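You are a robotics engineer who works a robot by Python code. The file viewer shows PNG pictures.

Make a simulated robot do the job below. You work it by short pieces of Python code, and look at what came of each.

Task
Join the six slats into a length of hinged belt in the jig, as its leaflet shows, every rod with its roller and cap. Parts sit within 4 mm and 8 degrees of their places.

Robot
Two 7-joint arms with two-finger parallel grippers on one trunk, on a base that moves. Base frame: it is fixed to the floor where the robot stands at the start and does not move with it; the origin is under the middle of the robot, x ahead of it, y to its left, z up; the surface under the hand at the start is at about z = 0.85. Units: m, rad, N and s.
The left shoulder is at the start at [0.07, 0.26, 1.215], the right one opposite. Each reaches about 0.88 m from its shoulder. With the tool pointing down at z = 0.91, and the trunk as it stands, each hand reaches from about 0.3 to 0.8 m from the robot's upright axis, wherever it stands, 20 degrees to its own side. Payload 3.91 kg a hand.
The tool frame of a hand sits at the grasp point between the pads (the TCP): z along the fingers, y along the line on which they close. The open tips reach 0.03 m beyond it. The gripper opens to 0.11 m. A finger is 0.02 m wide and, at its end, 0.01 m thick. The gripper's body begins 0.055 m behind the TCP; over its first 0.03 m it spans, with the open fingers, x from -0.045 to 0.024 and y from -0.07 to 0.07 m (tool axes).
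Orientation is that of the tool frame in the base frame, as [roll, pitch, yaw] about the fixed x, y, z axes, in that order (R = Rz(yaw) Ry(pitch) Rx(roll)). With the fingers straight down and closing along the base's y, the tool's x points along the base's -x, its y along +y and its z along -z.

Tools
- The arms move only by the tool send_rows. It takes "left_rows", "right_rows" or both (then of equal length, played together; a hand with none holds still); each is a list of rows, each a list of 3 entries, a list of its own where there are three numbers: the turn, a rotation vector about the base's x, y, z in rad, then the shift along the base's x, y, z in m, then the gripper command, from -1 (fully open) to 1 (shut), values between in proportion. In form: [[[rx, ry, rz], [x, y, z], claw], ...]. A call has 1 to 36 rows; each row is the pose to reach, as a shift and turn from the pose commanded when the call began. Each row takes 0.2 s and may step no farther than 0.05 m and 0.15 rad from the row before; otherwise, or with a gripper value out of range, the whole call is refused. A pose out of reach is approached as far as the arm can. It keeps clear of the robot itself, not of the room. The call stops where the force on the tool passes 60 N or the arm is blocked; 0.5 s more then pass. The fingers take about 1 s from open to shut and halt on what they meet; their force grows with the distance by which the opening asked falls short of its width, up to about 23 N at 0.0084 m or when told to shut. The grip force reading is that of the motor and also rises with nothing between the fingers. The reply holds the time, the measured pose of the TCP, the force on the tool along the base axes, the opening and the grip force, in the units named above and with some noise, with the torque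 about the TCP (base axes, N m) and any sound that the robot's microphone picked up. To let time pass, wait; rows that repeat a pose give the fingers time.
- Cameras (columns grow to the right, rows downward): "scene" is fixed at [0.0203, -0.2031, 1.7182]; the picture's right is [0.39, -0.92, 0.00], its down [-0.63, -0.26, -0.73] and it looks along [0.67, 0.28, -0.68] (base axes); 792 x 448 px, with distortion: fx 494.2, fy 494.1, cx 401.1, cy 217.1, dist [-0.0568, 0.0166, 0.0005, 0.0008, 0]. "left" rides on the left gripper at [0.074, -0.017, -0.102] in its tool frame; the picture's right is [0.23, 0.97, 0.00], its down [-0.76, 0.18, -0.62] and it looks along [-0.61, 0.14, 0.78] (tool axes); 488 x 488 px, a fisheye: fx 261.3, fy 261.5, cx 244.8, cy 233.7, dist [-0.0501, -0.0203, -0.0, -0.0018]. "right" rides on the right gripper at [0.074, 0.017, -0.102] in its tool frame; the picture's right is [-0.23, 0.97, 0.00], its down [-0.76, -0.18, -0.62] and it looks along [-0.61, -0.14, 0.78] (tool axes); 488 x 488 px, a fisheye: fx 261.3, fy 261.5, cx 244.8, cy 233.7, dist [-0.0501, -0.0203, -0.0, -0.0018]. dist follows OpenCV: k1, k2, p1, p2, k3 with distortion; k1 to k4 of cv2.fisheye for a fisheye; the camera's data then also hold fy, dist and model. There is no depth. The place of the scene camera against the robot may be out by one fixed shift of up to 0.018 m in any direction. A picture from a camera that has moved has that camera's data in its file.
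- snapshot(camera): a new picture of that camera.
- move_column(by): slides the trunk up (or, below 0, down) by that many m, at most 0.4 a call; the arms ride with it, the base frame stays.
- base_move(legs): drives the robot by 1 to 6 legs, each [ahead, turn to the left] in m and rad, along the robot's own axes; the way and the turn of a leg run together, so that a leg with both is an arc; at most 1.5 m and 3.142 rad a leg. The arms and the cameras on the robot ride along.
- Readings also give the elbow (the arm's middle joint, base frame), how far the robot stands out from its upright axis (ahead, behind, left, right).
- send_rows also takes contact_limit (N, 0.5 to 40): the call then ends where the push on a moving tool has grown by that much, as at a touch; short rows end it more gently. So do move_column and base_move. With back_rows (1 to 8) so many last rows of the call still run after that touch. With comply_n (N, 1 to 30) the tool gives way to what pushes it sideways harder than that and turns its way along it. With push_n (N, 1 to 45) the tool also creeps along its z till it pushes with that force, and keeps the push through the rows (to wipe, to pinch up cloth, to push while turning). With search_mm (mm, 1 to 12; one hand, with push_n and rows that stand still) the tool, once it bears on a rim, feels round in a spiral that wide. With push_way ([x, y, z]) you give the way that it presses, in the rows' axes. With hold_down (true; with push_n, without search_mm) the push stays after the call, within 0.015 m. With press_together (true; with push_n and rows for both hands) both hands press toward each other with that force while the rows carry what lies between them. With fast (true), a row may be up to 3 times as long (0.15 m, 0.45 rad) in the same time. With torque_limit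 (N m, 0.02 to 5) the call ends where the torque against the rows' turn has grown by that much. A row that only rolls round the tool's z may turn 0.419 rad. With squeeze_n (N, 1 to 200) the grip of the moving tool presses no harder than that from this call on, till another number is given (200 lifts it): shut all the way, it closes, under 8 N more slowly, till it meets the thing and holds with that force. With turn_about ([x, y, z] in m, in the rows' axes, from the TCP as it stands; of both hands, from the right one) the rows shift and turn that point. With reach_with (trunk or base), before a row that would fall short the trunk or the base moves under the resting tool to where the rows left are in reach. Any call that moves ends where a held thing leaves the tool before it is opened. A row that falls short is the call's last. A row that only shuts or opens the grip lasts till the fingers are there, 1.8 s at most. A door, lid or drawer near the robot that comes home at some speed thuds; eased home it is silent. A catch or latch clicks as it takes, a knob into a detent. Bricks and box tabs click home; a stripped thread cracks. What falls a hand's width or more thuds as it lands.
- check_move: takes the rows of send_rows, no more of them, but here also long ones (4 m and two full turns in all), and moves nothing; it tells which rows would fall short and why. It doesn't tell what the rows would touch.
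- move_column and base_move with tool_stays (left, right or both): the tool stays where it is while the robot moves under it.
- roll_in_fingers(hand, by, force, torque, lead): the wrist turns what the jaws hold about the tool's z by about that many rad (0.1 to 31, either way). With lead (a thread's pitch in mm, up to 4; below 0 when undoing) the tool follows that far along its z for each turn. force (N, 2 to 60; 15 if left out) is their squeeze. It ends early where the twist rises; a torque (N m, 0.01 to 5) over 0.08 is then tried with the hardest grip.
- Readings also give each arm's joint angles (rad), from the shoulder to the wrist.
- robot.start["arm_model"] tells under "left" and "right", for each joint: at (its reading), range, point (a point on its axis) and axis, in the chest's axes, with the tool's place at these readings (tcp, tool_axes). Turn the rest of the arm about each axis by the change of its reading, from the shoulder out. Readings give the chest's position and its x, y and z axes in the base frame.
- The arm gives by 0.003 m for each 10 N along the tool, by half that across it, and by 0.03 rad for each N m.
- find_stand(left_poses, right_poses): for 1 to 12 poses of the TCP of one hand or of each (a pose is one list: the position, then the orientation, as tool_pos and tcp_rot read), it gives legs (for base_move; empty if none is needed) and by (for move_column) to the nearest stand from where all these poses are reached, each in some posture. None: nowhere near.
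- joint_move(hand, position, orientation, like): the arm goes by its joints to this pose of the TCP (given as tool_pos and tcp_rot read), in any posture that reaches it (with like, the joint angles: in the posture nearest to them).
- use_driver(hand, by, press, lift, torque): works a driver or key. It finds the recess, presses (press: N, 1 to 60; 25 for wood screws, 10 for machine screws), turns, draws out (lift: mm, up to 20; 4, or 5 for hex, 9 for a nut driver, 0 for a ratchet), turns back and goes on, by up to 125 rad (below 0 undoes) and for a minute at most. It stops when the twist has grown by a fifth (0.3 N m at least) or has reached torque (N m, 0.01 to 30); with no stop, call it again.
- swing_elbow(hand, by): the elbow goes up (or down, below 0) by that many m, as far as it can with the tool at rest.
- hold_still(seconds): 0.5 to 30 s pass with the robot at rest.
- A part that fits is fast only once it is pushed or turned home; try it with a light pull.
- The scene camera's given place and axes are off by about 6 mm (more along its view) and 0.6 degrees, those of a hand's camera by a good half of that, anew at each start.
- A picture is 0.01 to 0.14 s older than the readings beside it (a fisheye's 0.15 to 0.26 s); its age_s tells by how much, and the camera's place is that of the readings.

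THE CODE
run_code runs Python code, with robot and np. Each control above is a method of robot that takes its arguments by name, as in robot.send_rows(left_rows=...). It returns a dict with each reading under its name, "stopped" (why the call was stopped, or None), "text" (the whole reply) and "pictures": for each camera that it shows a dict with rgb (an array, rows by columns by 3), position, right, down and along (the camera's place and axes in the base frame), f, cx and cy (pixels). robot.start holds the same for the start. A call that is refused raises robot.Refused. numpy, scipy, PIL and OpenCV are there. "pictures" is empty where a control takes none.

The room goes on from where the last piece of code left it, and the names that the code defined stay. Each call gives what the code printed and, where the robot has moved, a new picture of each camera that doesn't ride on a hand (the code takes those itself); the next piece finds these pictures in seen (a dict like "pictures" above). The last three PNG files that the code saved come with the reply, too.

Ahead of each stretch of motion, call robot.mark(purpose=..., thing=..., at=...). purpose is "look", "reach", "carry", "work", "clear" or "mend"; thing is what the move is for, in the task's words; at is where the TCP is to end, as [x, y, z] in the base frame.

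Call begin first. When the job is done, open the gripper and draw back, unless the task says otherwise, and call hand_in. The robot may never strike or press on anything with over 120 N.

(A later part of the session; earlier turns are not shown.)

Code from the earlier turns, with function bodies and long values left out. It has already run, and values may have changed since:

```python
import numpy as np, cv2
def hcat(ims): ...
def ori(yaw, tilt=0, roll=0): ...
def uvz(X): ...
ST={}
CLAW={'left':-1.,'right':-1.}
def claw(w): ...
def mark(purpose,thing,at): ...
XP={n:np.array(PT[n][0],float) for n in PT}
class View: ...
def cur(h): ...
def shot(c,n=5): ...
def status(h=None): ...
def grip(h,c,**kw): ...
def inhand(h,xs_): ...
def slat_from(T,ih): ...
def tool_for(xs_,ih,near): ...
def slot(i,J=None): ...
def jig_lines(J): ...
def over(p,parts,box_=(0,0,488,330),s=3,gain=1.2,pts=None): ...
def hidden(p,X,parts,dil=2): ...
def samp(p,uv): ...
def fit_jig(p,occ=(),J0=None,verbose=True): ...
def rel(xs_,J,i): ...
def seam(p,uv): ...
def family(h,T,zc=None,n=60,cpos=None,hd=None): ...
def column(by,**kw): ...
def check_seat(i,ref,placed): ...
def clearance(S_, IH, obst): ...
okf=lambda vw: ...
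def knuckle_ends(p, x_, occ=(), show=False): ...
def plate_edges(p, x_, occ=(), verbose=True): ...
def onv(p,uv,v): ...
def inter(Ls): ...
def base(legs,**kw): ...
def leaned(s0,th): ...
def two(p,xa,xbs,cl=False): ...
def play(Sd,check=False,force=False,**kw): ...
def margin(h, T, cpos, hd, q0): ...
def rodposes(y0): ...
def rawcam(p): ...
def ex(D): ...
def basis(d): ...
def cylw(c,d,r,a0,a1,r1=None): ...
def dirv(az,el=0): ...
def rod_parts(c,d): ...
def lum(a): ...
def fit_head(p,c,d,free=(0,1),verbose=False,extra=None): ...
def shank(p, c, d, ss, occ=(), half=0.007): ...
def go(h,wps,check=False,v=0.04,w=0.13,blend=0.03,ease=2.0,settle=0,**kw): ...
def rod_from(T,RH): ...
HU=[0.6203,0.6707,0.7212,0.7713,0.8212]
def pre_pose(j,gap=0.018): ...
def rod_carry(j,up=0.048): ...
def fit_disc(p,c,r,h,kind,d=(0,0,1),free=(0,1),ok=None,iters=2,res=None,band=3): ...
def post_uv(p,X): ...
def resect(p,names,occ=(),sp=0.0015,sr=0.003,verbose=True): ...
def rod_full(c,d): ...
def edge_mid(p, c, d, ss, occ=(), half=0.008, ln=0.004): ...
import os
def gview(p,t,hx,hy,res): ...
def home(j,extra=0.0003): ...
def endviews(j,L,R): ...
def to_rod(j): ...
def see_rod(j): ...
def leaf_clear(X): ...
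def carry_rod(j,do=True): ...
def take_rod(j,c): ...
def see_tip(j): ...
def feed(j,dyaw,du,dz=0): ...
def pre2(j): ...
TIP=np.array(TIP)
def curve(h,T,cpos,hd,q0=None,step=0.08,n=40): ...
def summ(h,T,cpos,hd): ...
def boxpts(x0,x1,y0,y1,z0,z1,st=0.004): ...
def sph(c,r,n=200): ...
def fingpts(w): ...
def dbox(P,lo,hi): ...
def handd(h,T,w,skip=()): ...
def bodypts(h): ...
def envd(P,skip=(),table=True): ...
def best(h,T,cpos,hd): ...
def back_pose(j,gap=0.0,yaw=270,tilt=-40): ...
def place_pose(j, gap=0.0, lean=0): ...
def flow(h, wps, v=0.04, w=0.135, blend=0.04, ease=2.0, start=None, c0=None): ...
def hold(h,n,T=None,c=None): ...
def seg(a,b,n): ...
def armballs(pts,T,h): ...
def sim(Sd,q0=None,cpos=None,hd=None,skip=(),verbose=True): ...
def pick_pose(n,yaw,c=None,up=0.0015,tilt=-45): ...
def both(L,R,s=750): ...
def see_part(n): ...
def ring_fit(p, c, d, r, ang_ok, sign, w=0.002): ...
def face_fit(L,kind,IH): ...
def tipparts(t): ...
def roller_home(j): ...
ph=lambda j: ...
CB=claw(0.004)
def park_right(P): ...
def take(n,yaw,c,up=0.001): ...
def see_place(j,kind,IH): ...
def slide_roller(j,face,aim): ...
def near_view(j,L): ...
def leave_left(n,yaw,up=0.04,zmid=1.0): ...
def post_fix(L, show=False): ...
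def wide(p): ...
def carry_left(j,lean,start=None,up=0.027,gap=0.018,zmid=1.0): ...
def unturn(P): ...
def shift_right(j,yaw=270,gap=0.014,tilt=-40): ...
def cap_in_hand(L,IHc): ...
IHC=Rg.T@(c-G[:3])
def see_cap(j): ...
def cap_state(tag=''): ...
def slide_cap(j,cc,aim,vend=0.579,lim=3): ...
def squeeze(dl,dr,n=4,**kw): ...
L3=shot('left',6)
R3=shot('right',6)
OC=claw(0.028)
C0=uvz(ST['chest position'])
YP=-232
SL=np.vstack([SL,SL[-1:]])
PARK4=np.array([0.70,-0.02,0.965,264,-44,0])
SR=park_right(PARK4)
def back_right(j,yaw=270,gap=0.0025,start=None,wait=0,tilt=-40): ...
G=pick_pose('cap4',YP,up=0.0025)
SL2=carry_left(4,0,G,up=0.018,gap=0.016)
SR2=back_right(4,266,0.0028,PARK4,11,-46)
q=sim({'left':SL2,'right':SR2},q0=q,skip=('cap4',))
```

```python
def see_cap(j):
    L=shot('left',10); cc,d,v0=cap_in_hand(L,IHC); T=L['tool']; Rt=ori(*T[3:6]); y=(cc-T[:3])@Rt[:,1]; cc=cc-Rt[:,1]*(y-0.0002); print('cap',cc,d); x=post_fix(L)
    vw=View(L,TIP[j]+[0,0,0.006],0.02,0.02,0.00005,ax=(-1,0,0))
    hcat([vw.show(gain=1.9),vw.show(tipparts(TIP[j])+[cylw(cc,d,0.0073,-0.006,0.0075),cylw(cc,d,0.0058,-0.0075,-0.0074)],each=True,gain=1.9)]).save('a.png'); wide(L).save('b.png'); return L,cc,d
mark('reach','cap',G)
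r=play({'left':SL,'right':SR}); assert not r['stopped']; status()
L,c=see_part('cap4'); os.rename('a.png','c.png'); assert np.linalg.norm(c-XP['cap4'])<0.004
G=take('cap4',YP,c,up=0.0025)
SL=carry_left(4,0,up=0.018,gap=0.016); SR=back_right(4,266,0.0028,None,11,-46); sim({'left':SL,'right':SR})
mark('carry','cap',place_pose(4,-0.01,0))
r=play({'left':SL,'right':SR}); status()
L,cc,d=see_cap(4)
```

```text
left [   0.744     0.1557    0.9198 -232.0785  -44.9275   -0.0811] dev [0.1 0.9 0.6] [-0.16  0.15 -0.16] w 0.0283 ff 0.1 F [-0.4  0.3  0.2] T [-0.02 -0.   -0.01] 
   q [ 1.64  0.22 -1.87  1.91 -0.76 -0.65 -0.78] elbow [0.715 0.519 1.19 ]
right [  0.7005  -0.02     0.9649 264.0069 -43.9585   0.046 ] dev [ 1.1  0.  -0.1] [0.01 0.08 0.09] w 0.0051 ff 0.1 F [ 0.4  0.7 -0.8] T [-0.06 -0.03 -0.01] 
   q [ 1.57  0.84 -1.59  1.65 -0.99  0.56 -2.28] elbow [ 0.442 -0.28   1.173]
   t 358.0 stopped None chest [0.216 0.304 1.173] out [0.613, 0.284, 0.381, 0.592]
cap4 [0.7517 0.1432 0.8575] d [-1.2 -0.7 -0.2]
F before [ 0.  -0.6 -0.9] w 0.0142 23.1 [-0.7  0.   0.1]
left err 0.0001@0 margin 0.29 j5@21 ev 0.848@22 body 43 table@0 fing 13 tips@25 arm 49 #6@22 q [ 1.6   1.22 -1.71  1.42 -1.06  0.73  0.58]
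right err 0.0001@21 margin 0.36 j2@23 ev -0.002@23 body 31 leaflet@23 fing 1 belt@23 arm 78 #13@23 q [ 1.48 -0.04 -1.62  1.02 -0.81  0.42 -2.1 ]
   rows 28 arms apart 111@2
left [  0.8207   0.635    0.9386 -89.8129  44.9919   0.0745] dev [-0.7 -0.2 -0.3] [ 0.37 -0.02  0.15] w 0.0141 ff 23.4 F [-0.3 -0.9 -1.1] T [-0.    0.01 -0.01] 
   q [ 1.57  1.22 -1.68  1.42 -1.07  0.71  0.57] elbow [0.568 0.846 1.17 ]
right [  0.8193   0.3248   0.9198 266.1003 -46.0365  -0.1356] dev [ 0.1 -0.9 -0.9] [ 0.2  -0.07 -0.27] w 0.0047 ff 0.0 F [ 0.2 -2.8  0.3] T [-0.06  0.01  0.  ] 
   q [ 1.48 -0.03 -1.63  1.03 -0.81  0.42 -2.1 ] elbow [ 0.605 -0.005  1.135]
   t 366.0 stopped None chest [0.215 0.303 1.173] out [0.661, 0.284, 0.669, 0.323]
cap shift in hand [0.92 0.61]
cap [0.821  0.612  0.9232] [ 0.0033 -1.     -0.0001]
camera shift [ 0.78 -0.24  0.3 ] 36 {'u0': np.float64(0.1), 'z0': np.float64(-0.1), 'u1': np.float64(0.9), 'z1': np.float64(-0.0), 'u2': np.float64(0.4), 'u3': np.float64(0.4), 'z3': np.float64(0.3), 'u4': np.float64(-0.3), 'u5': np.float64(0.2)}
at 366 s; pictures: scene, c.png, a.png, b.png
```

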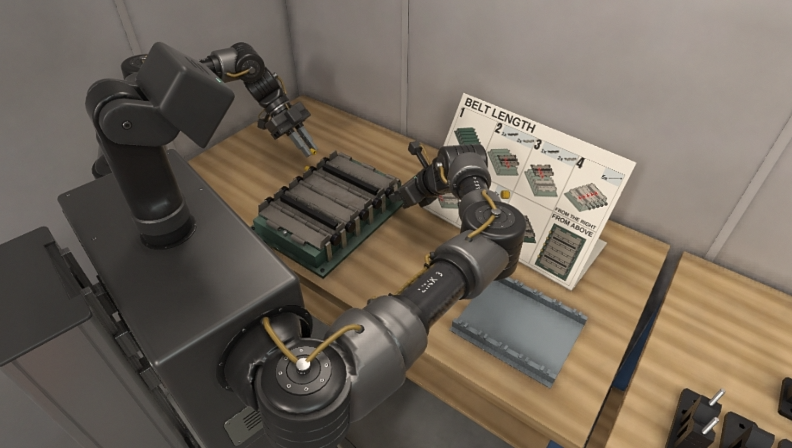

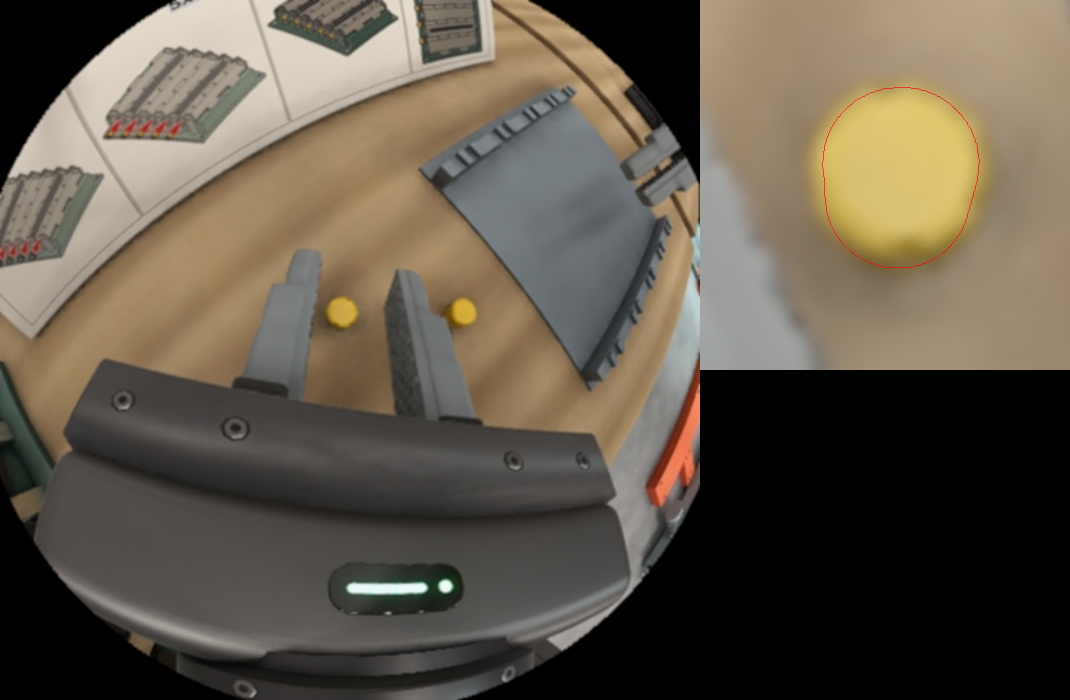

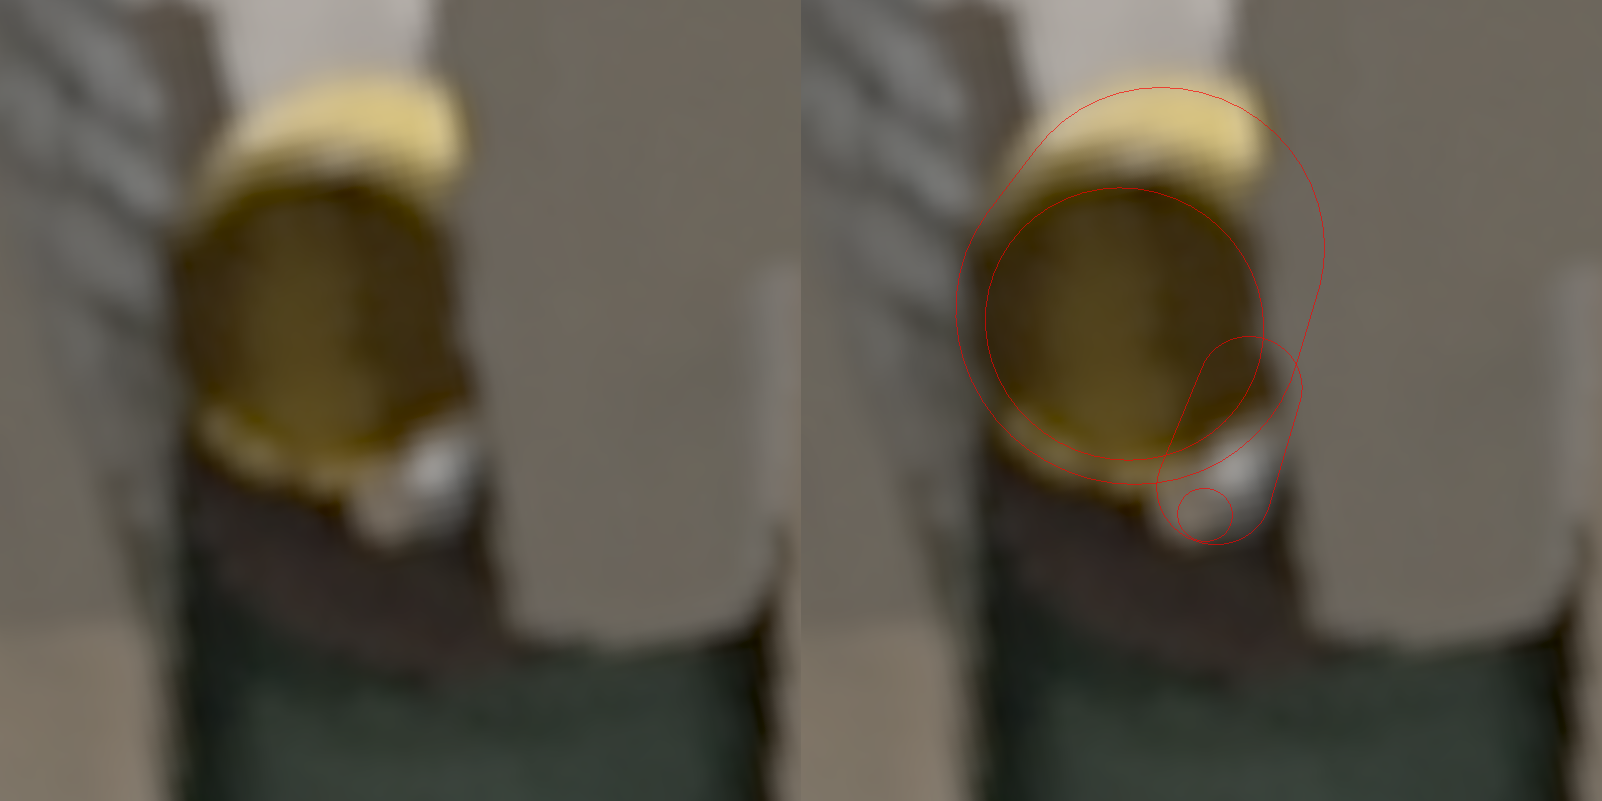

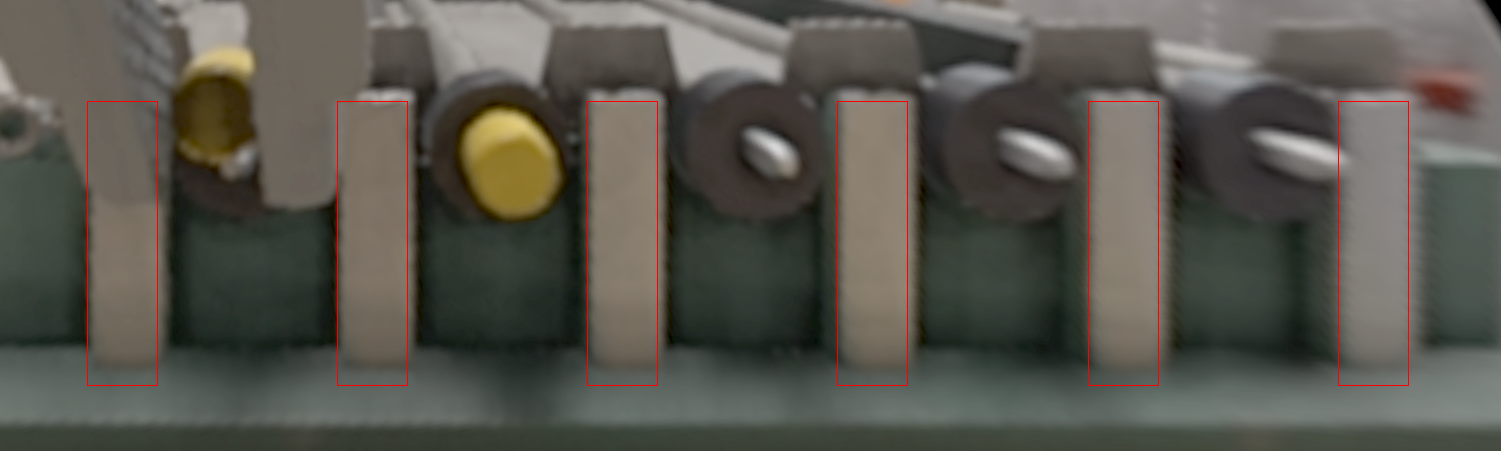

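```python
def heard(r): return [l for l in r['text'].split('\n') if l.startswith('heard')]
r,E=slide_cap(4,cc,(0.8213,0.9063),vend=0.5758,lim=8); print(heard(r))
L2=shot('left',6); R2=shot('right',6)
hcat([near_view(4,L2),View(R2,[HU[4],0.356,0.906],0.03,0.022,0.00008,ax=(1,0,0)).show(gain=1.8)]).save('a.png')
```

```text
heard: snap
 open end v 0.5792 cmd 0.5758 right v 0.3244 cmd 0.3248 FL [-0.4  5.2 -1.8] FR [-0.2 -4.9 -0.9] w 0.0141 t 369.1
['heard: snap']
at 369 s; pictures: scene, a.png
```

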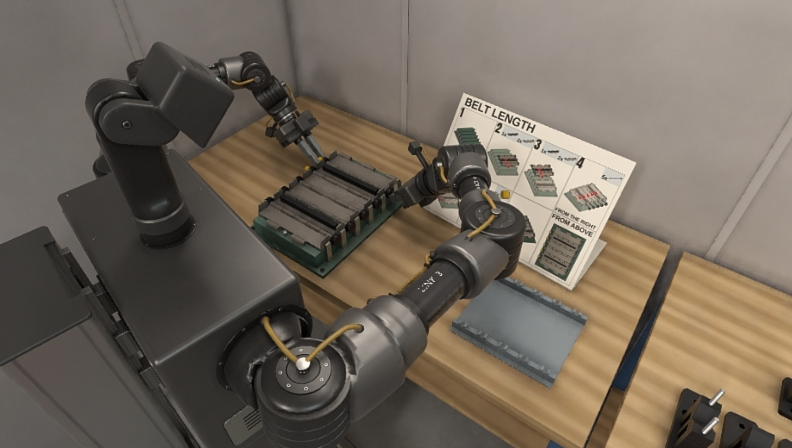

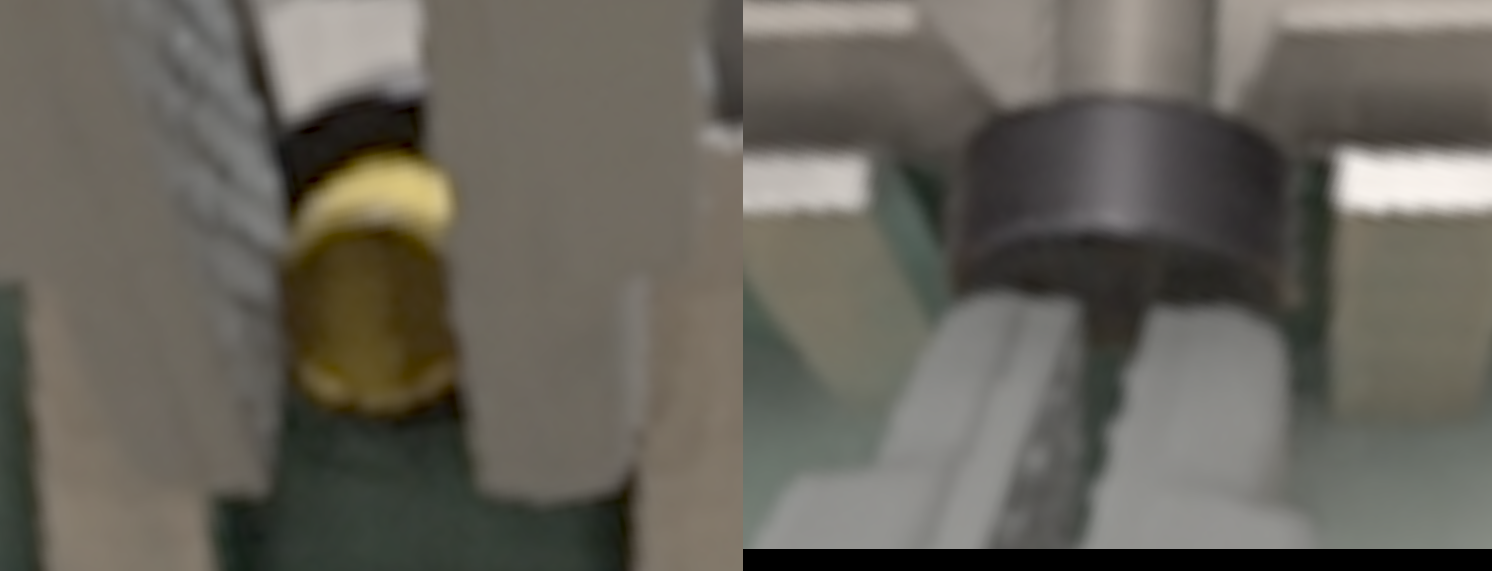

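```python
def try_cap(j):
    mark('work','light pull on the cap of rod %d'%(j+1),cur('left')+[0,0.006,0,0,0,0])
    r=squeeze(-0.006,-0.007); F=uvz(ST['left_contact_force'])[1]
    return F
F=try_cap(4); assert F<-2,F
mark('clear','cap of rod 5',cur('left')+[0,0,0.15,0,0,0]); grip('left',OC)
r=column(0.15); status()
YP=-236; G=pick_pose('cap3',YP,up=0.0025); PP=pick_pose('cap3',YP)+[0,0,0.04,0,0,0]
SL=flow('left',[(0.70,0.2,1.01,0.88,OC),(PP,OC,0.03)],blend=0.08); SL=np.vstack([SL,SL[-1:],SL[-1:]])
PARK5=np.array([0.66,-0.06,0.965,264,-40,0]); SR=flow('right',[(PARK5,CB)])
q=sim({'left':SL,'right':SR},skip=('cap3',)); print(play({'left':SL,'right':SR},check=True)['text'])
SL2=carry_left(2,-14,G,up=0.018,gap=0.016); SR2=back_right(2,270,0.0022,PARK5,11,-40)
q=sim({'left':SL2,'right':SR2},q0=q,skip=('cap3',)); print(len(SL2),len(SR2))
```

```text
open end v 0.5789 cmd 0.5818 right v 0.3174 cmd 0.3178 FL [ 0.7 -6.8 -0.6] FR [-0.4 -0.3 -0.6] w 0.0141 t 370.8
left [  0.8208   0.6109   1.071  -89.8261  45.1593   0.0605] dev [-0.3 -2.3 -1.2] [-0.02  0.28 -0.02] w 0.028 ff 0.0 F [ 0.4 -0.5  0.1] T [-0.01  0.02  0.01] 
   q [ 1.5   1.2  -1.64  1.47 -1.    0.67  0.64] elbow [0.573 0.841 1.304]
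right [  0.8196   0.318    1.069  266.1445 -46.1239  -0.2003] dev [ 0.5  0.4 -1.2] [ 0.07 -0.15 -0.11] w 0.0048 ff 0.0 F [ 0.7 -0.8  0. ] T [-0.01 -0.    0.  ] 
   q [ 1.48 -0.01 -1.63  1.04 -0.81  0.42 -2.1 ] elbow [ 0.603 -0.008  1.285]
   t 375.0 stopped None chest [0.216 0.303 1.321] out [0.663, 0.284, 0.665, 0.323]
left err 0.0001@23 margin 0.41 j4@14 ev 0.841@0 body 77 table@23 fing 50 tray@23 arm 56 #6@0 q [ 1.28  0.11 -1.97  1.66 -0.4  -0.78 -1.21]
right err 0.0001@12 margin 0.41 j2@0 ev -0.018@0 body 95 leaflet@0 fing 64 tray@12 arm 155 #13@0 q [ 1.36  0.88 -1.75  1.59 -0.83  0.44 -2.49]
   rows 26 arms apart 103@23
every row is in reach
left err 0.0001@26 margin 0.40 j5@10 ev 0.861@22 body 44 table@0 fing 13 tips@25 arm 36 #6@22 q [ 1.05  1.22 -1.49  1.45 -0.97  0.68  0.56]
right err 0.0001@22 margin 0.43 j2@24 ev -0.023@24 body 68 belt@24 fing 2 belt@24 arm 150 #13@24 q [ 1.24  0.03 -1.71  1.27 -0.74  0.12 -2.17]
   rows 29 arms apart 104@2
29 25
at 375 s; pictures: scene
```

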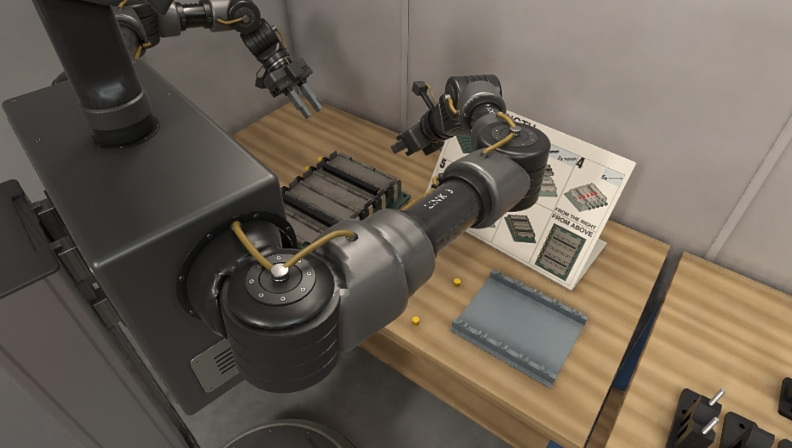

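```python
mark('reach','cap',G)
r=play({'left':SL,'right':SR}); assert not r['stopped']; status()
L,c=see_part('cap3'); os.rename('a.png','c.png'); assert np.linalg.norm(c-XP['cap3'])<0.004
G=take('cap3',YP,c,up=0.0025)
SL=carry_left(2,-16,up=0.018,gap=0.016); SR=back_right(2,270,0.0024,None,11,-40); sim({'left':SL,'right':SR})
mark('carry','cap',place_pose(2,-0.01,-16))
r=play({'left':SL,'right':SR}); status()
L,cc,d=see_cap(2)
```

```text
left [   0.7019    0.1057    0.9197 -235.9728  -44.9429    0.0663] dev [-0.2 -1.8  0.4] [0.05 0.11 0.13] w 0.028 ff 0.0 F [ 0.7 -0.3  0.1] T [ 0.02  0.01 -0.01] 
   q [ 1.28  0.1  -1.97  1.65 -0.39 -0.76 -1.21] elbow [0.689 0.472 1.206]
right [  0.6594  -0.06     0.9651 264.0117 -40.0922   0.0965] dev [-1.1  0.   0.2] [ 0.02 -0.18  0.19] w 0.0048 ff 0.1 F [ 0.2  0.2 -0.4] T [-0.01  0.03  0.02] 
   q [ 1.35  0.89 -1.74  1.59 -0.83  0.44 -2.5 ] elbow [ 0.421 -0.286  1.262]
   t 380.3 stopped None chest [0.215 0.303 1.324] out [0.579, 0.284, 0.334, 0.61]
cap3 [0.7096 0.0946 0.8575] d [-0.4  0.   0. ]
F before [-0.2 -0.3  0. ] w 0.0142 23.0 [-0.2 -0.7  0.3]
left err 0.0001@0 margin 0.37 j5@22 ev 0.855@22 body 44 table@0 fing 13 tips@25 arm 42 #6@22 q [ 1.06  1.2  -1.5   1.4  -1.02  0.71  0.55]
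right err 0.0001@22 margin 0.42 j2@24 ev -0.022@24 body 68 belt@24 fing 2 belt@24 arm 150 #13@24 q [ 1.23  0.02 -1.71  1.25 -0.74  0.13 -2.18]
   rows 29 arms apart 104@2
left [  0.7255   0.635    0.9385 -89.9861  44.9901 -15.8893] dev [-0.9 -0.4  0.6] [ 0.03 -0.02  0.22] w 0.0142 ff 23.1 F [ 0.7 -0.3 -0.3] T [-0.01  0.04  0.03] 
   q [ 1.08  1.2  -1.52  1.43 -1.    0.7   0.57] elbow [0.552 0.849 1.244]
right [  0.7211   0.3267   0.9234 269.9271 -39.8809  -0.0238] dev [-0.2 -1.   0.5] [-0.15  0.24 -0.05] w 0.0048 ff 0.1 F [-1.  -1.8  0.1] T [ 0.04 -0.02 -0.01] 
   q [ 1.24  0.04 -1.7   1.28 -0.76  0.11 -2.17] elbow [ 0.58  -0.024  1.191]
   t 388.4 stopped None chest [0.216 0.304 1.319] out [0.574, 0.284, 0.666, 0.323]
cap shift in hand [-0.47 -0.03]
cap [0.7219 0.612  0.925 ] [ 0.0002 -1.     -0.0002]
camera shift [-0.56 -0.8  -0.05] 33 {'u0': np.float64(0.3), 'z0': np.float64(-0.1), 'u1': np.float64(0.3), 'z1': np.float64(0.1), 'u2': np.float64(-0.3), 'u3': np.float64(0.2), 'u4': np.float64(0.1), 'u5': np.float64(-0.1)}
at 389 s; pictures: scene, c.png, a.png, b.png
```

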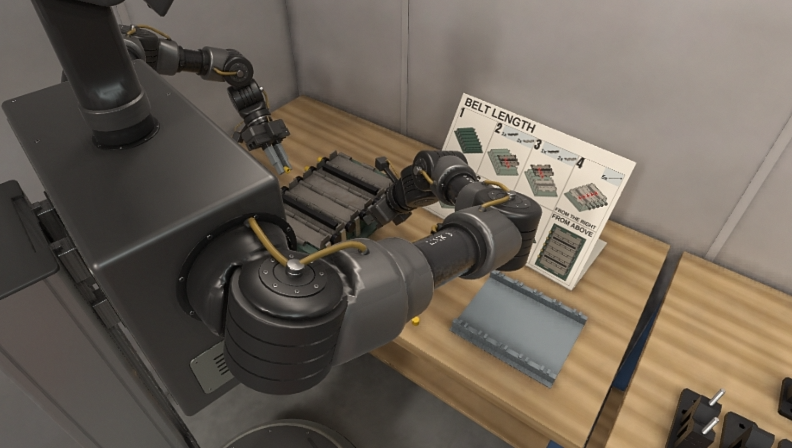

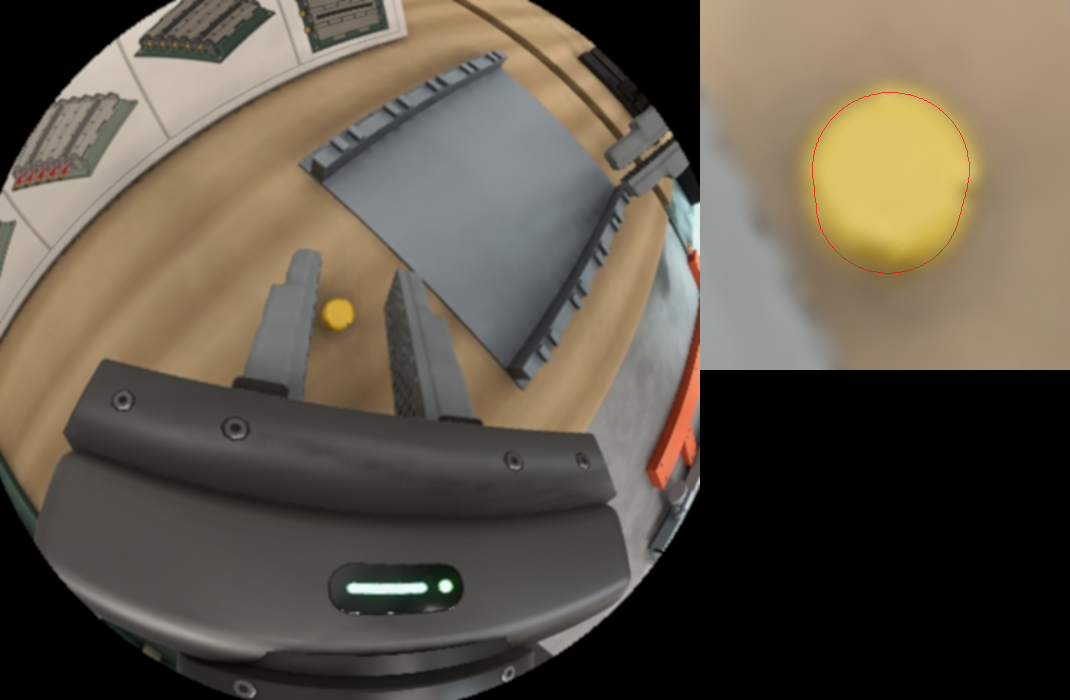

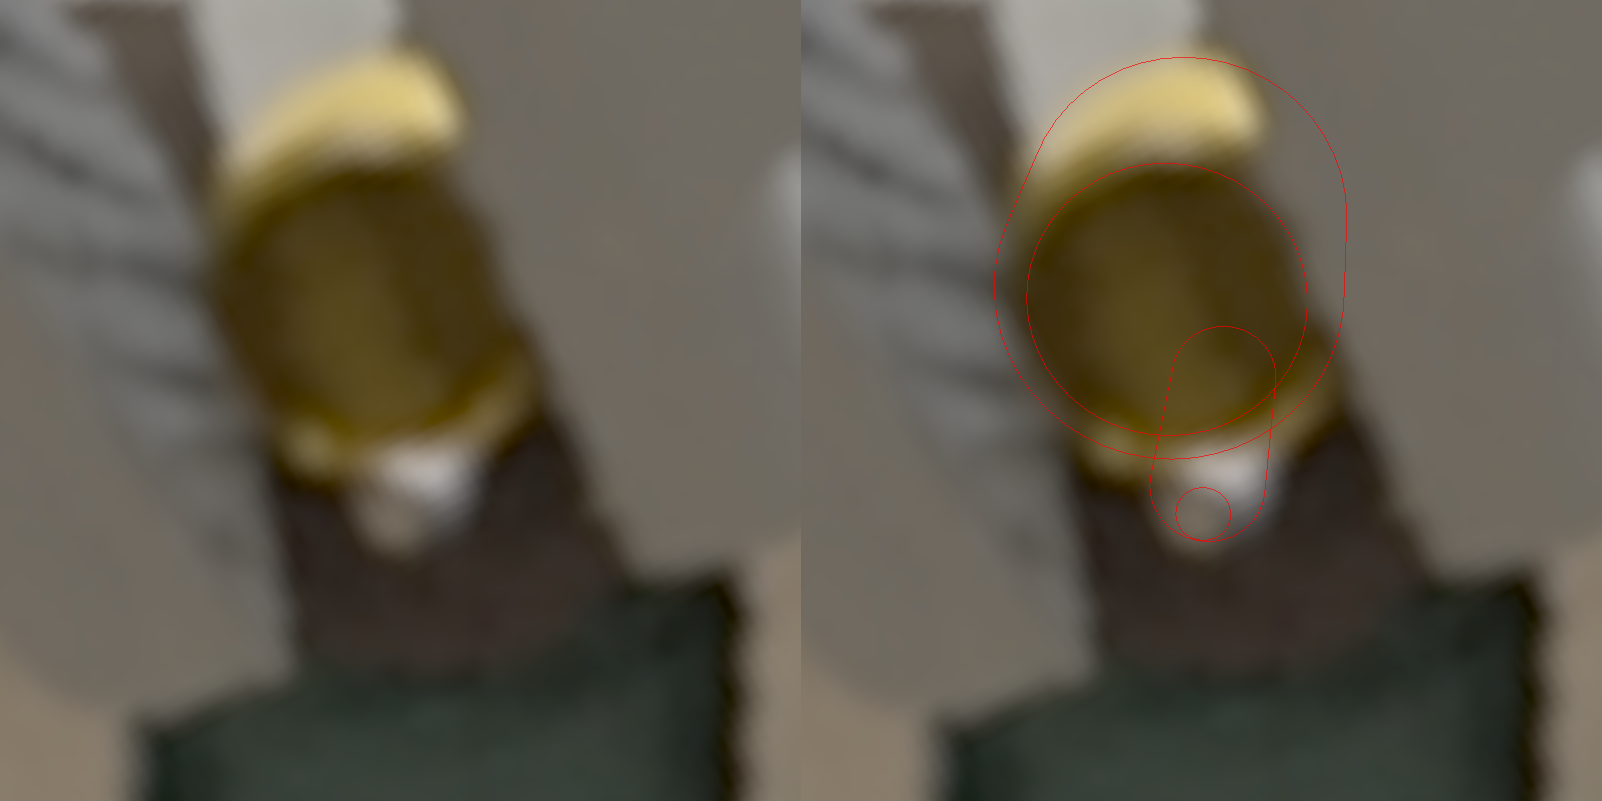

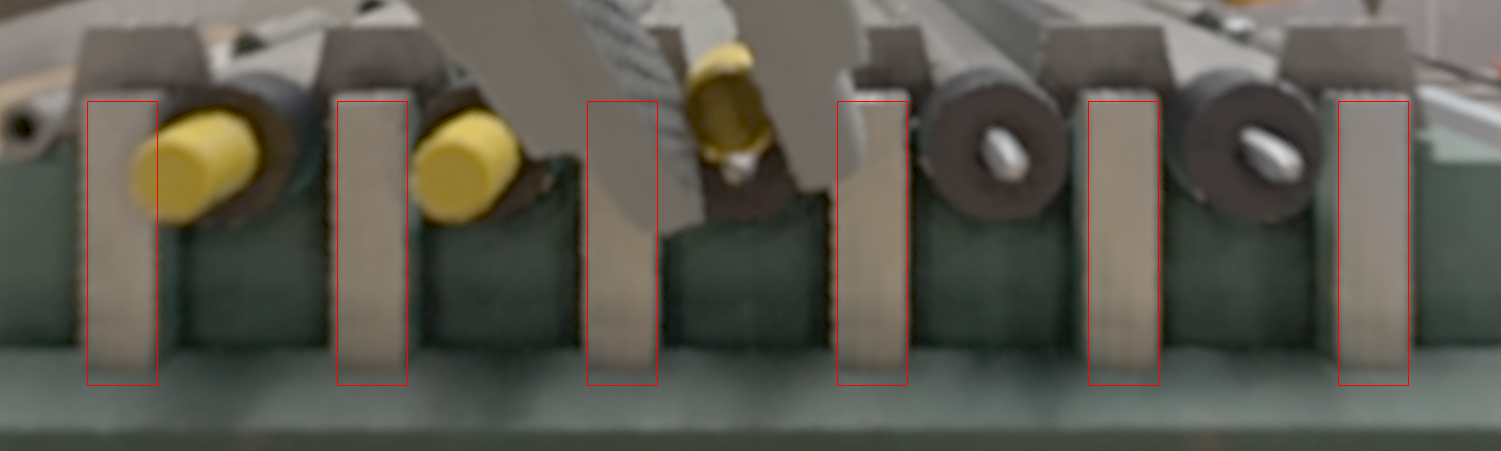

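```python
def try_cap(j):
    mark('work','light pull on the cap of rod %d'%(j+1),cur('left')+[0,0.0055,0,0,0,0])
    r=squeeze(-0.0055,-0.007); return uvz(ST['left_contact_force'])[1]
def do_cap(j,cc,aim):
    r,E=slide_cap(j,cc,aim,vend=0.5758,lim=8); h=heard(r); print(h); assert any('snap' in x for x in h)
    F=try_cap(j); assert F<-1.8,F
    mark('clear','cap of rod %d'%(j+1),cur('left')); grip('left',OC)
do_cap(2,cc,(0.7219,0.9064))
L2=shot('left',6); near_view(2,L2).save('a.png')
YP=-240; SL=leave_left('cap1',YP); SL=np.vstack([SL,SL[-1:]]); PARK6=np.array([0.66,0.0,0.965,266,-40,0]); SR=park_right(PARK6)
q=sim({'left':SL,'right':SR},skip=('cap1',)); print(play({'left':SL,'right':SR},check=True)['text'])
G=pick_pose('cap1',YP,up=0.0025); print(play({'left':np.vstack([SL,np.r_[G,OC]]),'right':SR},check=True)['text'])
SL2=carry_left(1,-26,G,up=0.018,gap=0.016); SR2=back_right(1,270,0.0024,PARK6,11,-40)
q=sim({'left':SL2,'right':SR2},q0=q,skip=('cap1',)); print(len(SL2),len(SR2))
```

```text
heard: snap
 open end v 0.5771 cmd 0.5758 right v 0.3250 cmd 0.3267 FL [-1.   5.1 -0.8] FR [ 0.3 -6.2  0.4] w 0.0142 t 392.0
['heard: snap']
 open end v 0.5796 cmd 0.5813 right v 0.3191 cmd 0.3197 FL [-2.  -2.9 -0.3] FR [-0.2  0.3 -0.1] w 0.0142 t 393.5
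left err 0.0002@18 margin 0.10 j4@17 ev 0.864@5 body 58 tips@0 fing -6 tips@0 arm 33 #6@5 q [ 1.14  0.26 -2.07  2.12 -0.16 -1.15 -1.46]
right err 0.0001@10 margin 0.46 j2@0 ev -0.034@0 body 79 belt@0 fing 15 belt@0 arm 161 #13@0 q [ 1.32  0.8  -1.7   1.67 -0.82  0.33 -2.41]
   rows 28 arms apart 135@25
every row is in reach
every row is in reach
left err 0.0001@2 margin 0.14 j4@10 ev 0.866@23 body 44 table@0 fing 12 tips@26 arm 31 #6@23 q [ 1.19  1.23 -1.77  1.51 -0.94  0.79  0.69]
right err 0.0001@0 margin 0.50 j2@23 ev -0.049@23 body 68 belt@23 fing 2 belt@23 arm 150 #13@23 q [ 1.19  0.1  -1.69  1.48 -0.75 -0.03 -2.11]
   rows 30 arms apart 135@2
30 24
at 394 s; pictures: scene, a.png
```

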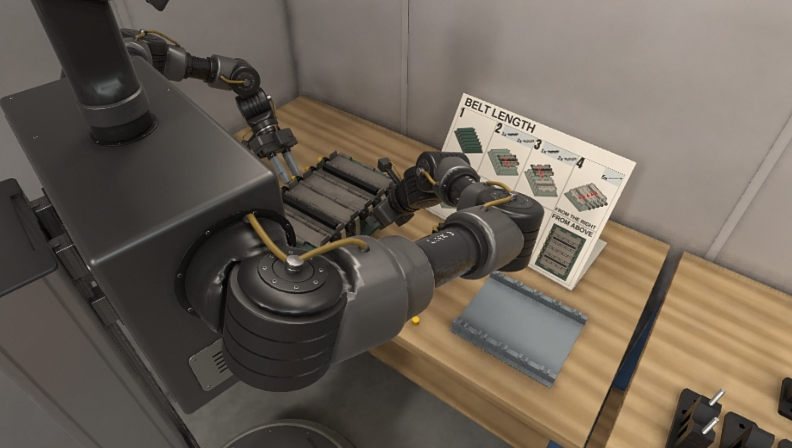

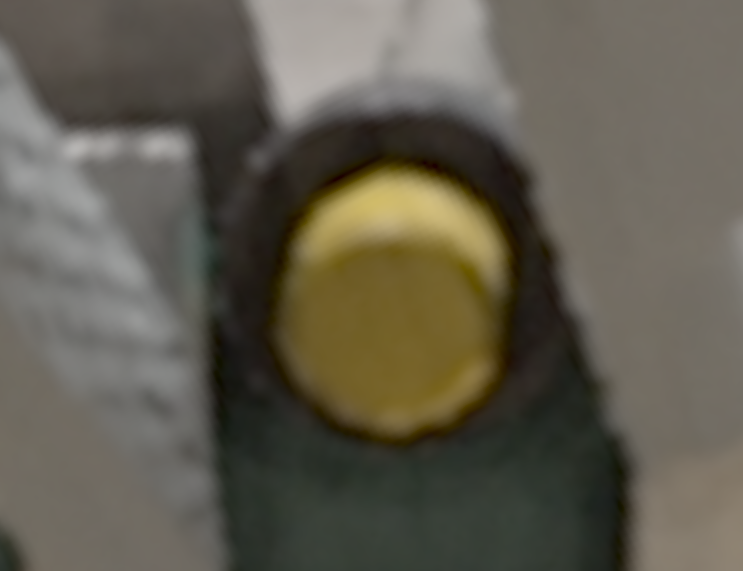

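```python
def leave_near(n,yaw):
    T=cur('left'); PP=pick_pose(n,yaw)+[0,0,0.04,0,0,0]; a=T[:3]+[0,0.014,0]-0.016*ori(*T[3:6])[:,2]
    S=flow('left',[(*a,0.0,OC,0.02),(0.72,0.61,0.995,0.15,OC),(0.68,0.27,0.995,0.85,OC),(PP,OC,0.03)],blend=0.07); return np.vstack([S,S[-1:],S[-1:]])
def carry_near(j,lean,start=None):
    G=cur('left') if start is None else start; PL=place_pose(j,0.016,lean)+[0,0,0.018,0,0,0]
    S=flow('left',[(G[0],G[1],0.925,0.0,1,0.025),(0.68,0.27,0.995,0.2,1),(max(PL[0],0.66)+0.01,0.63,1.0,0.95,1),(PL,1,0.02)],blend=0.07,start=G,c0=1); return np.vstack([S,S[-1:],S[-1:]])
SL=leave_near('cap1',YP); PARK6=np.array([0.66,0.02,0.965,266,-40,0]); SR=park_right(PARK6)
q=sim({'left':SL,'right':SR},skip=('cap1',)); sim({'left':carry_near(1,-26,G),'right':back_right(1,270,0.0024,PARK6,12,-40)},q0=q,skip=('cap1',))
mark('reach','cap',G)
r=play({'left':SL,'right':SR}); assert not r['stopped']; status()
L,c=see_part('cap1'); os.rename('a.png','c.png'); assert np.linalg.norm(c-XP['cap1'])<0.004
G=take('cap1',YP,c,up=0.0025)
SL=carry_near(1,-26); SR=back_right(1,270,0.0024,None,12,-40); sim({'left':SL,'right':SR})
mark('carry','cap',place_pose(1,-0.01,-26))
r=play({'left':SL,'right':SR}); status()
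L,cc,d=see_cap(1)
```

```text
left err 0.0001@22 margin 0.31 j4@18 ev 0.853@4 body 58 tips@0 fing -6 tips@0 arm 44 #6@4 q [ 0.93  0.34 -1.81  2.11 -0.24 -1.16 -1.69]
right err 0.0001@10 margin 0.46 j2@0 ev -0.034@0 body 79 belt@0 fing 14 belt@0 arm 161 #13@0 q [ 1.31  0.78 -1.69  1.7  -0.81  0.29 -2.37]
   rows 29 arms apart 118@26
left err 0.0002@4 margin 0.25 j5@23 ev 0.856@24 body 44 table@0 fing 12 tips@26 arm 41 #6@24 q [ 0.94  1.22 -1.39  1.46 -1.14  0.72  0.59]
right err 0.0001@21 margin 0.50 j2@23 ev -0.049@23 body 68 belt@23 fing 2 belt@23 arm 150 #13@23 q [ 1.19  0.1  -1.69  1.48 -0.75 -0.03 -2.11]
   rows 30 arms apart 120@2
left [   0.5718    0.1872    0.9195 -239.9946  -44.9278   -0.1477] dev [ 1.2  0.5 -0. ] [ 0.01  0.14 -0.3 ] w 0.0281 ff 0.1 F [-0.   0.1  0. ] T [ 0.01 -0.02  0.01] 
   q [ 0.95  0.33 -1.81  2.11 -0.28 -1.16 -1.63] elbow [0.647 0.572 1.103]
right [  0.6596   0.0202   0.965  266.0467 -40.0334  -0.0018] dev [-0.9  0.4  0. ] [ 0.09 -0.07 -0.  ] w 0.0048 ff 0.1 F [0.3 0.1 0.3] T [0.01 0.01 0.  ] 
   q [ 1.32  0.78 -1.7   1.7  -0.81  0.3  -2.36] elbow [ 0.448 -0.266  1.248]
   t 400.2 stopped None chest [0.217 0.302 1.324] out [0.569, 0.284, 0.422, 0.579]
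cap1 [0.5783 0.1733 0.8575] d [-0.1 -1.2 -0.1]
F before [-0.2 -0.4  0.1] w 0.014 23.3 [0.2 0.7 0.7]
left err 0.0002@4 margin 0.27 j5@23 ev 0.857@24 body 44 table@0 fing 12 tips@26 arm 40 #6@24 q [ 0.97  1.23 -1.43  1.48 -1.12  0.73  0.61]
right err 0.0001@21 margin 0.50 j2@23 ev -0.050@23 body 68 belt@23 fing 2 belt@23 arm 150 #13@23 q [ 1.19  0.1  -1.7   1.49 -0.74 -0.03 -2.11]
   rows 30 arms apart 118@2
left [  0.6775   0.6344   0.9372 -89.9019  44.8157 -26.0198] dev [-0.3 -1.7 -0.1] [ 0.2  -0.37 -0.04] w 0.014 ff 23.1 F [0.1 0.7 0.1] T [-0.03 -0.01  0.  ] 
   q [ 0.97  1.22 -1.41  1.48 -1.14  0.72  0.61] elbow [0.542 0.852 1.235]
right [  0.6705   0.3269   0.9234 270.0853 -39.983   -0.0664] dev [-0.3 -0.5  0.7] [ 0.17  0.03 -0.13] w 0.0048 ff 0.0 F [-0.2 -1.2  0. ] T [ 0.01  0.   -0.01] 
   q [ 1.2   0.11 -1.7   1.5  -0.74 -0.02 -2.1 ] elbow [ 0.571 -0.053  1.183]
   t 408.7 stopped None chest [0.216 0.304 1.32 ] out [0.537, 0.284, 0.67, 0.333]
cap shift in hand [-1.64 -0.07]
cap [0.6721 0.6115 0.9256] [ 0.0003 -1.     -0.0029]
camera shift [ 0.15 -0.56  0.45] 26 {'u0': np.float64(0.3), 'z0': np.float64(-0.0), 'u1': np.float64(-0.5), 'u2': np.float64(0.4), 'u3': np.float64(0.1), 'u4': np.float64(0.3), 'u5': np.float64(-0.8)}
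at 409 s; pictures: scene, c.png, a.png, b.png
```

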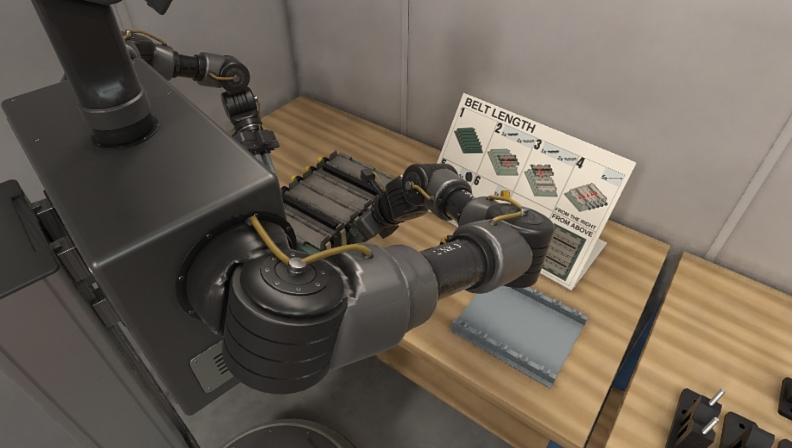

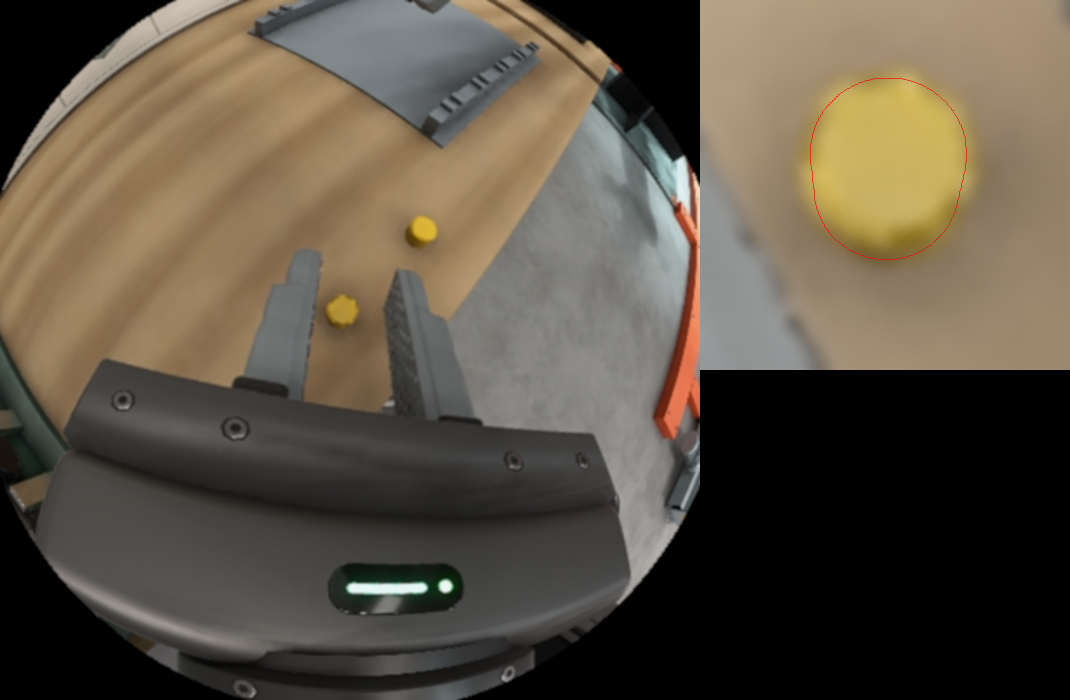

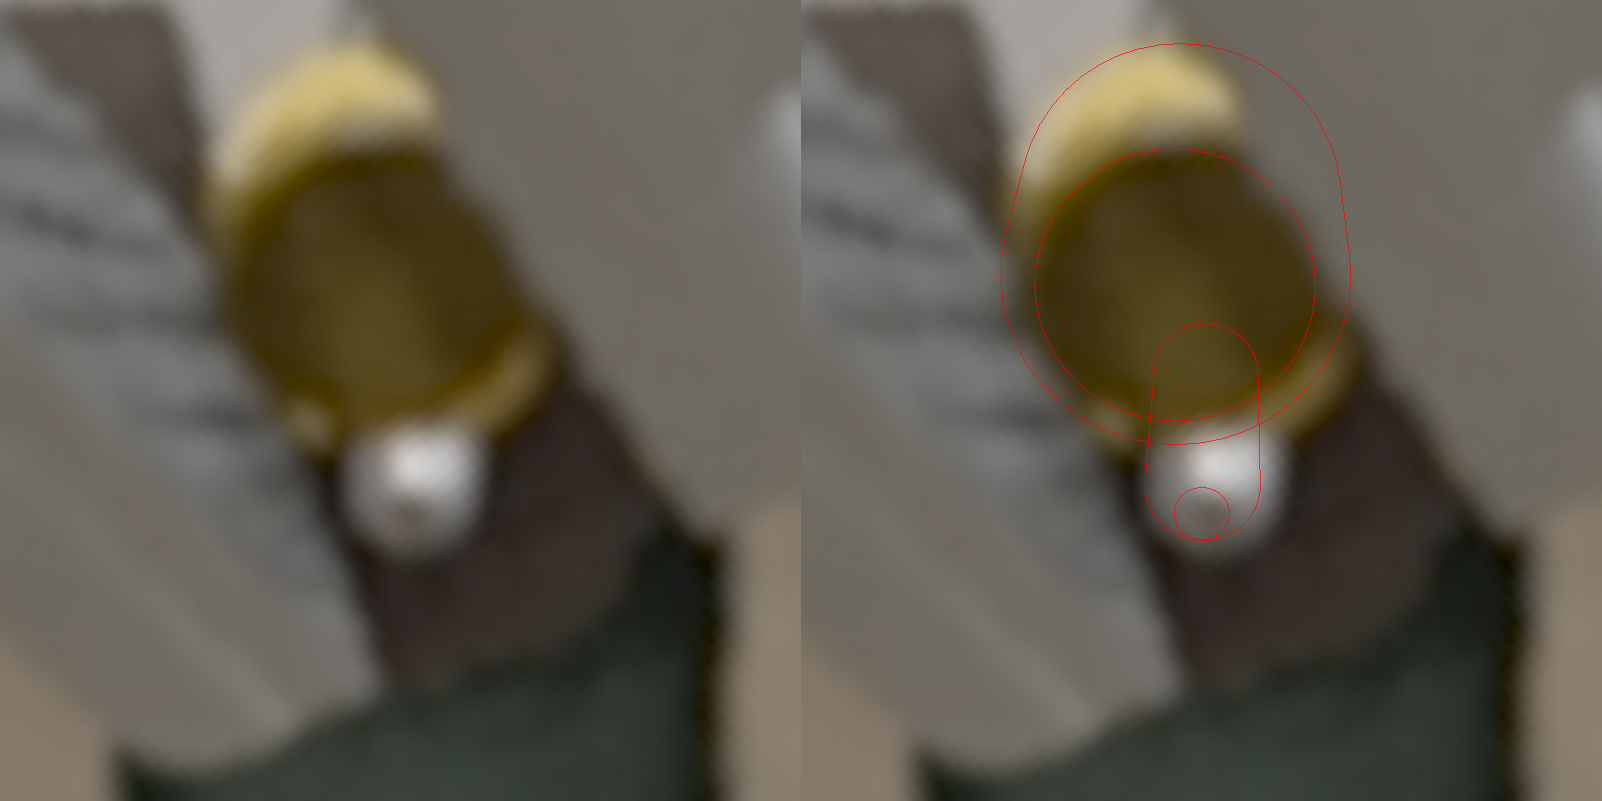

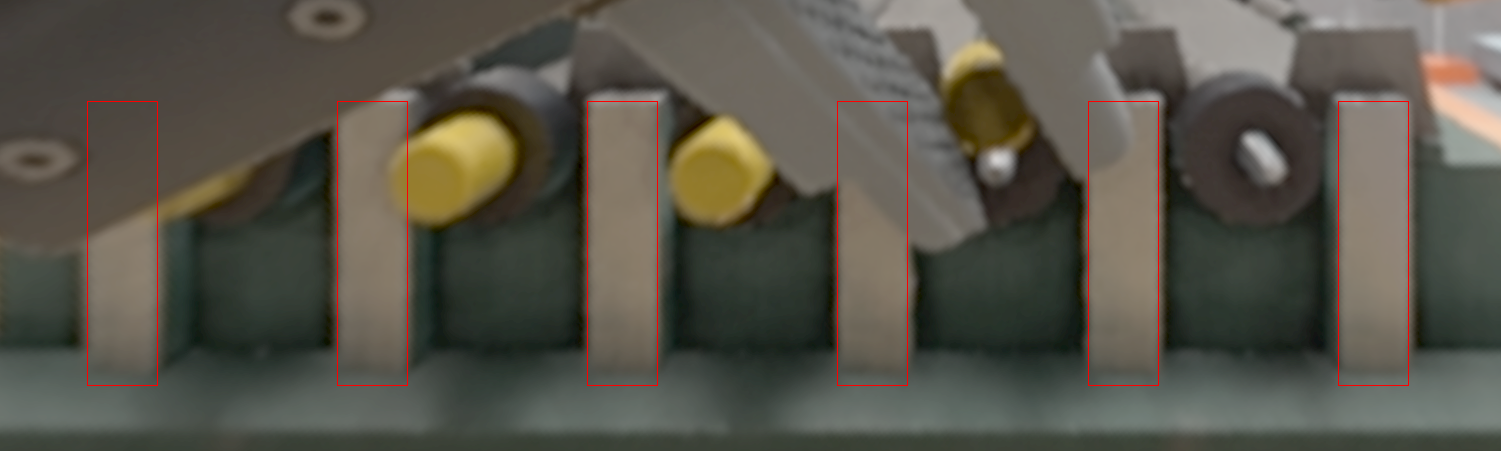

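```python
def nb_clear(j,lean,w):
    T=place_pose(j,-0.0105,lean); P=fingpts(w)@ori(*T[3:6]).T+T[:3]; o=[]
    for k in (j-1,j+1):
        if 0<=k<5:
            rr=np.hypot(P[:,0]-TIP[k][0],P[:,2]-0.9063)
            o.append((round(1e3*np.hypot(np.maximum(rr-0.0075,0),np.maximum(P[:,1]-0.596,0)).min(),1),round(1e3*np.hypot(np.maximum(rr-0.014,0),np.maximum(P[:,1]-0.578,0)).min(),1)))
    return o
print(nb_clear(1,-26,0.028),nb_clear(0,-33,0.028),nb_clear(0,-33,0.024))
assert min(min(x) for x in nb_clear(1,-26,0.028))>3
do_cap(1,cc,(0.6710,0.9062))
L2=shot('left',6); near_view(1,L2).save('a.png')
YP=-240; SL=leave_near('cap2',YP); PARK7=np.array([0.64,-0.03,0.965,266,-40,0]); SR=park_right(PARK7); G=pick_pose('cap2',YP,up=0.0025)
q=sim({'left':SL,'right':SR},skip=('cap2',)); print(play({'left':SL,'right':SR},check=True)['text'])
q=sim({'left':carry_near(0,-34,G),'right':back_right(0,270,0.0024,PARK7,12,-40)},q0=q,skip=('cap2',))
```

```text
[(np.float64(13.6), np.float64(14.1)), (np.float64(5.6), np.float64(14.8))] [(np.float64(4.2), np.float64(15.1))] [(np.float64(5.7), np.float64(16.2))]
heard: snap
 open end v 0.5777 cmd 0.5758 right v 0.3255 cmd 0.3269 FL [0.9 6.5 1. ] FR [ 0.7 -4.2  1.2] w 0.014 t 412.1
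['heard: snap']
 open end v 0.5805 cmd 0.5813 right v 0.3196 cmd 0.3199 FL [ 0.7 -2.   0.9] FR [0.1 0.2 0. ] w 0.014 t 413.5
left err 0.0002@27 margin 0.25 j5@4 ev 0.846@1 body 49 tips@0 fing -6 tips@0 arm 51 #6@1 q [ 1.03  0.13 -1.82  1.96 -0.49 -1.14 -1.35]
right err 0.0001@11 margin 0.53 j2@0 ev -0.060@0 body 79 belt@0 fing 14 belt@0 arm 161 #13@0 q [ 1.34  0.88 -1.73  1.7  -0.83  0.37 -2.45]
   rows 31 arms apart 100@28
every row is in reach
left err 0.0002@1 margin 0.10 j5@22 ev 0.861@29 body 43 table@0 fing 13 tips@28 arm 36 #6@29 q [ 0.8   1.25 -1.27  1.55 -1.21  0.73  0.66]
right err 0.0001@12 margin 0.55 j7@0 ev -0.067@24 body 68 belt@24 fing 2 belt@24 arm 150 #13@24 q [ 1.17  0.15 -1.71  1.69 -0.74 -0.16 -2.04]
   rows 32 arms apart 105@1
at 414 s; pictures: scene, a.png
```

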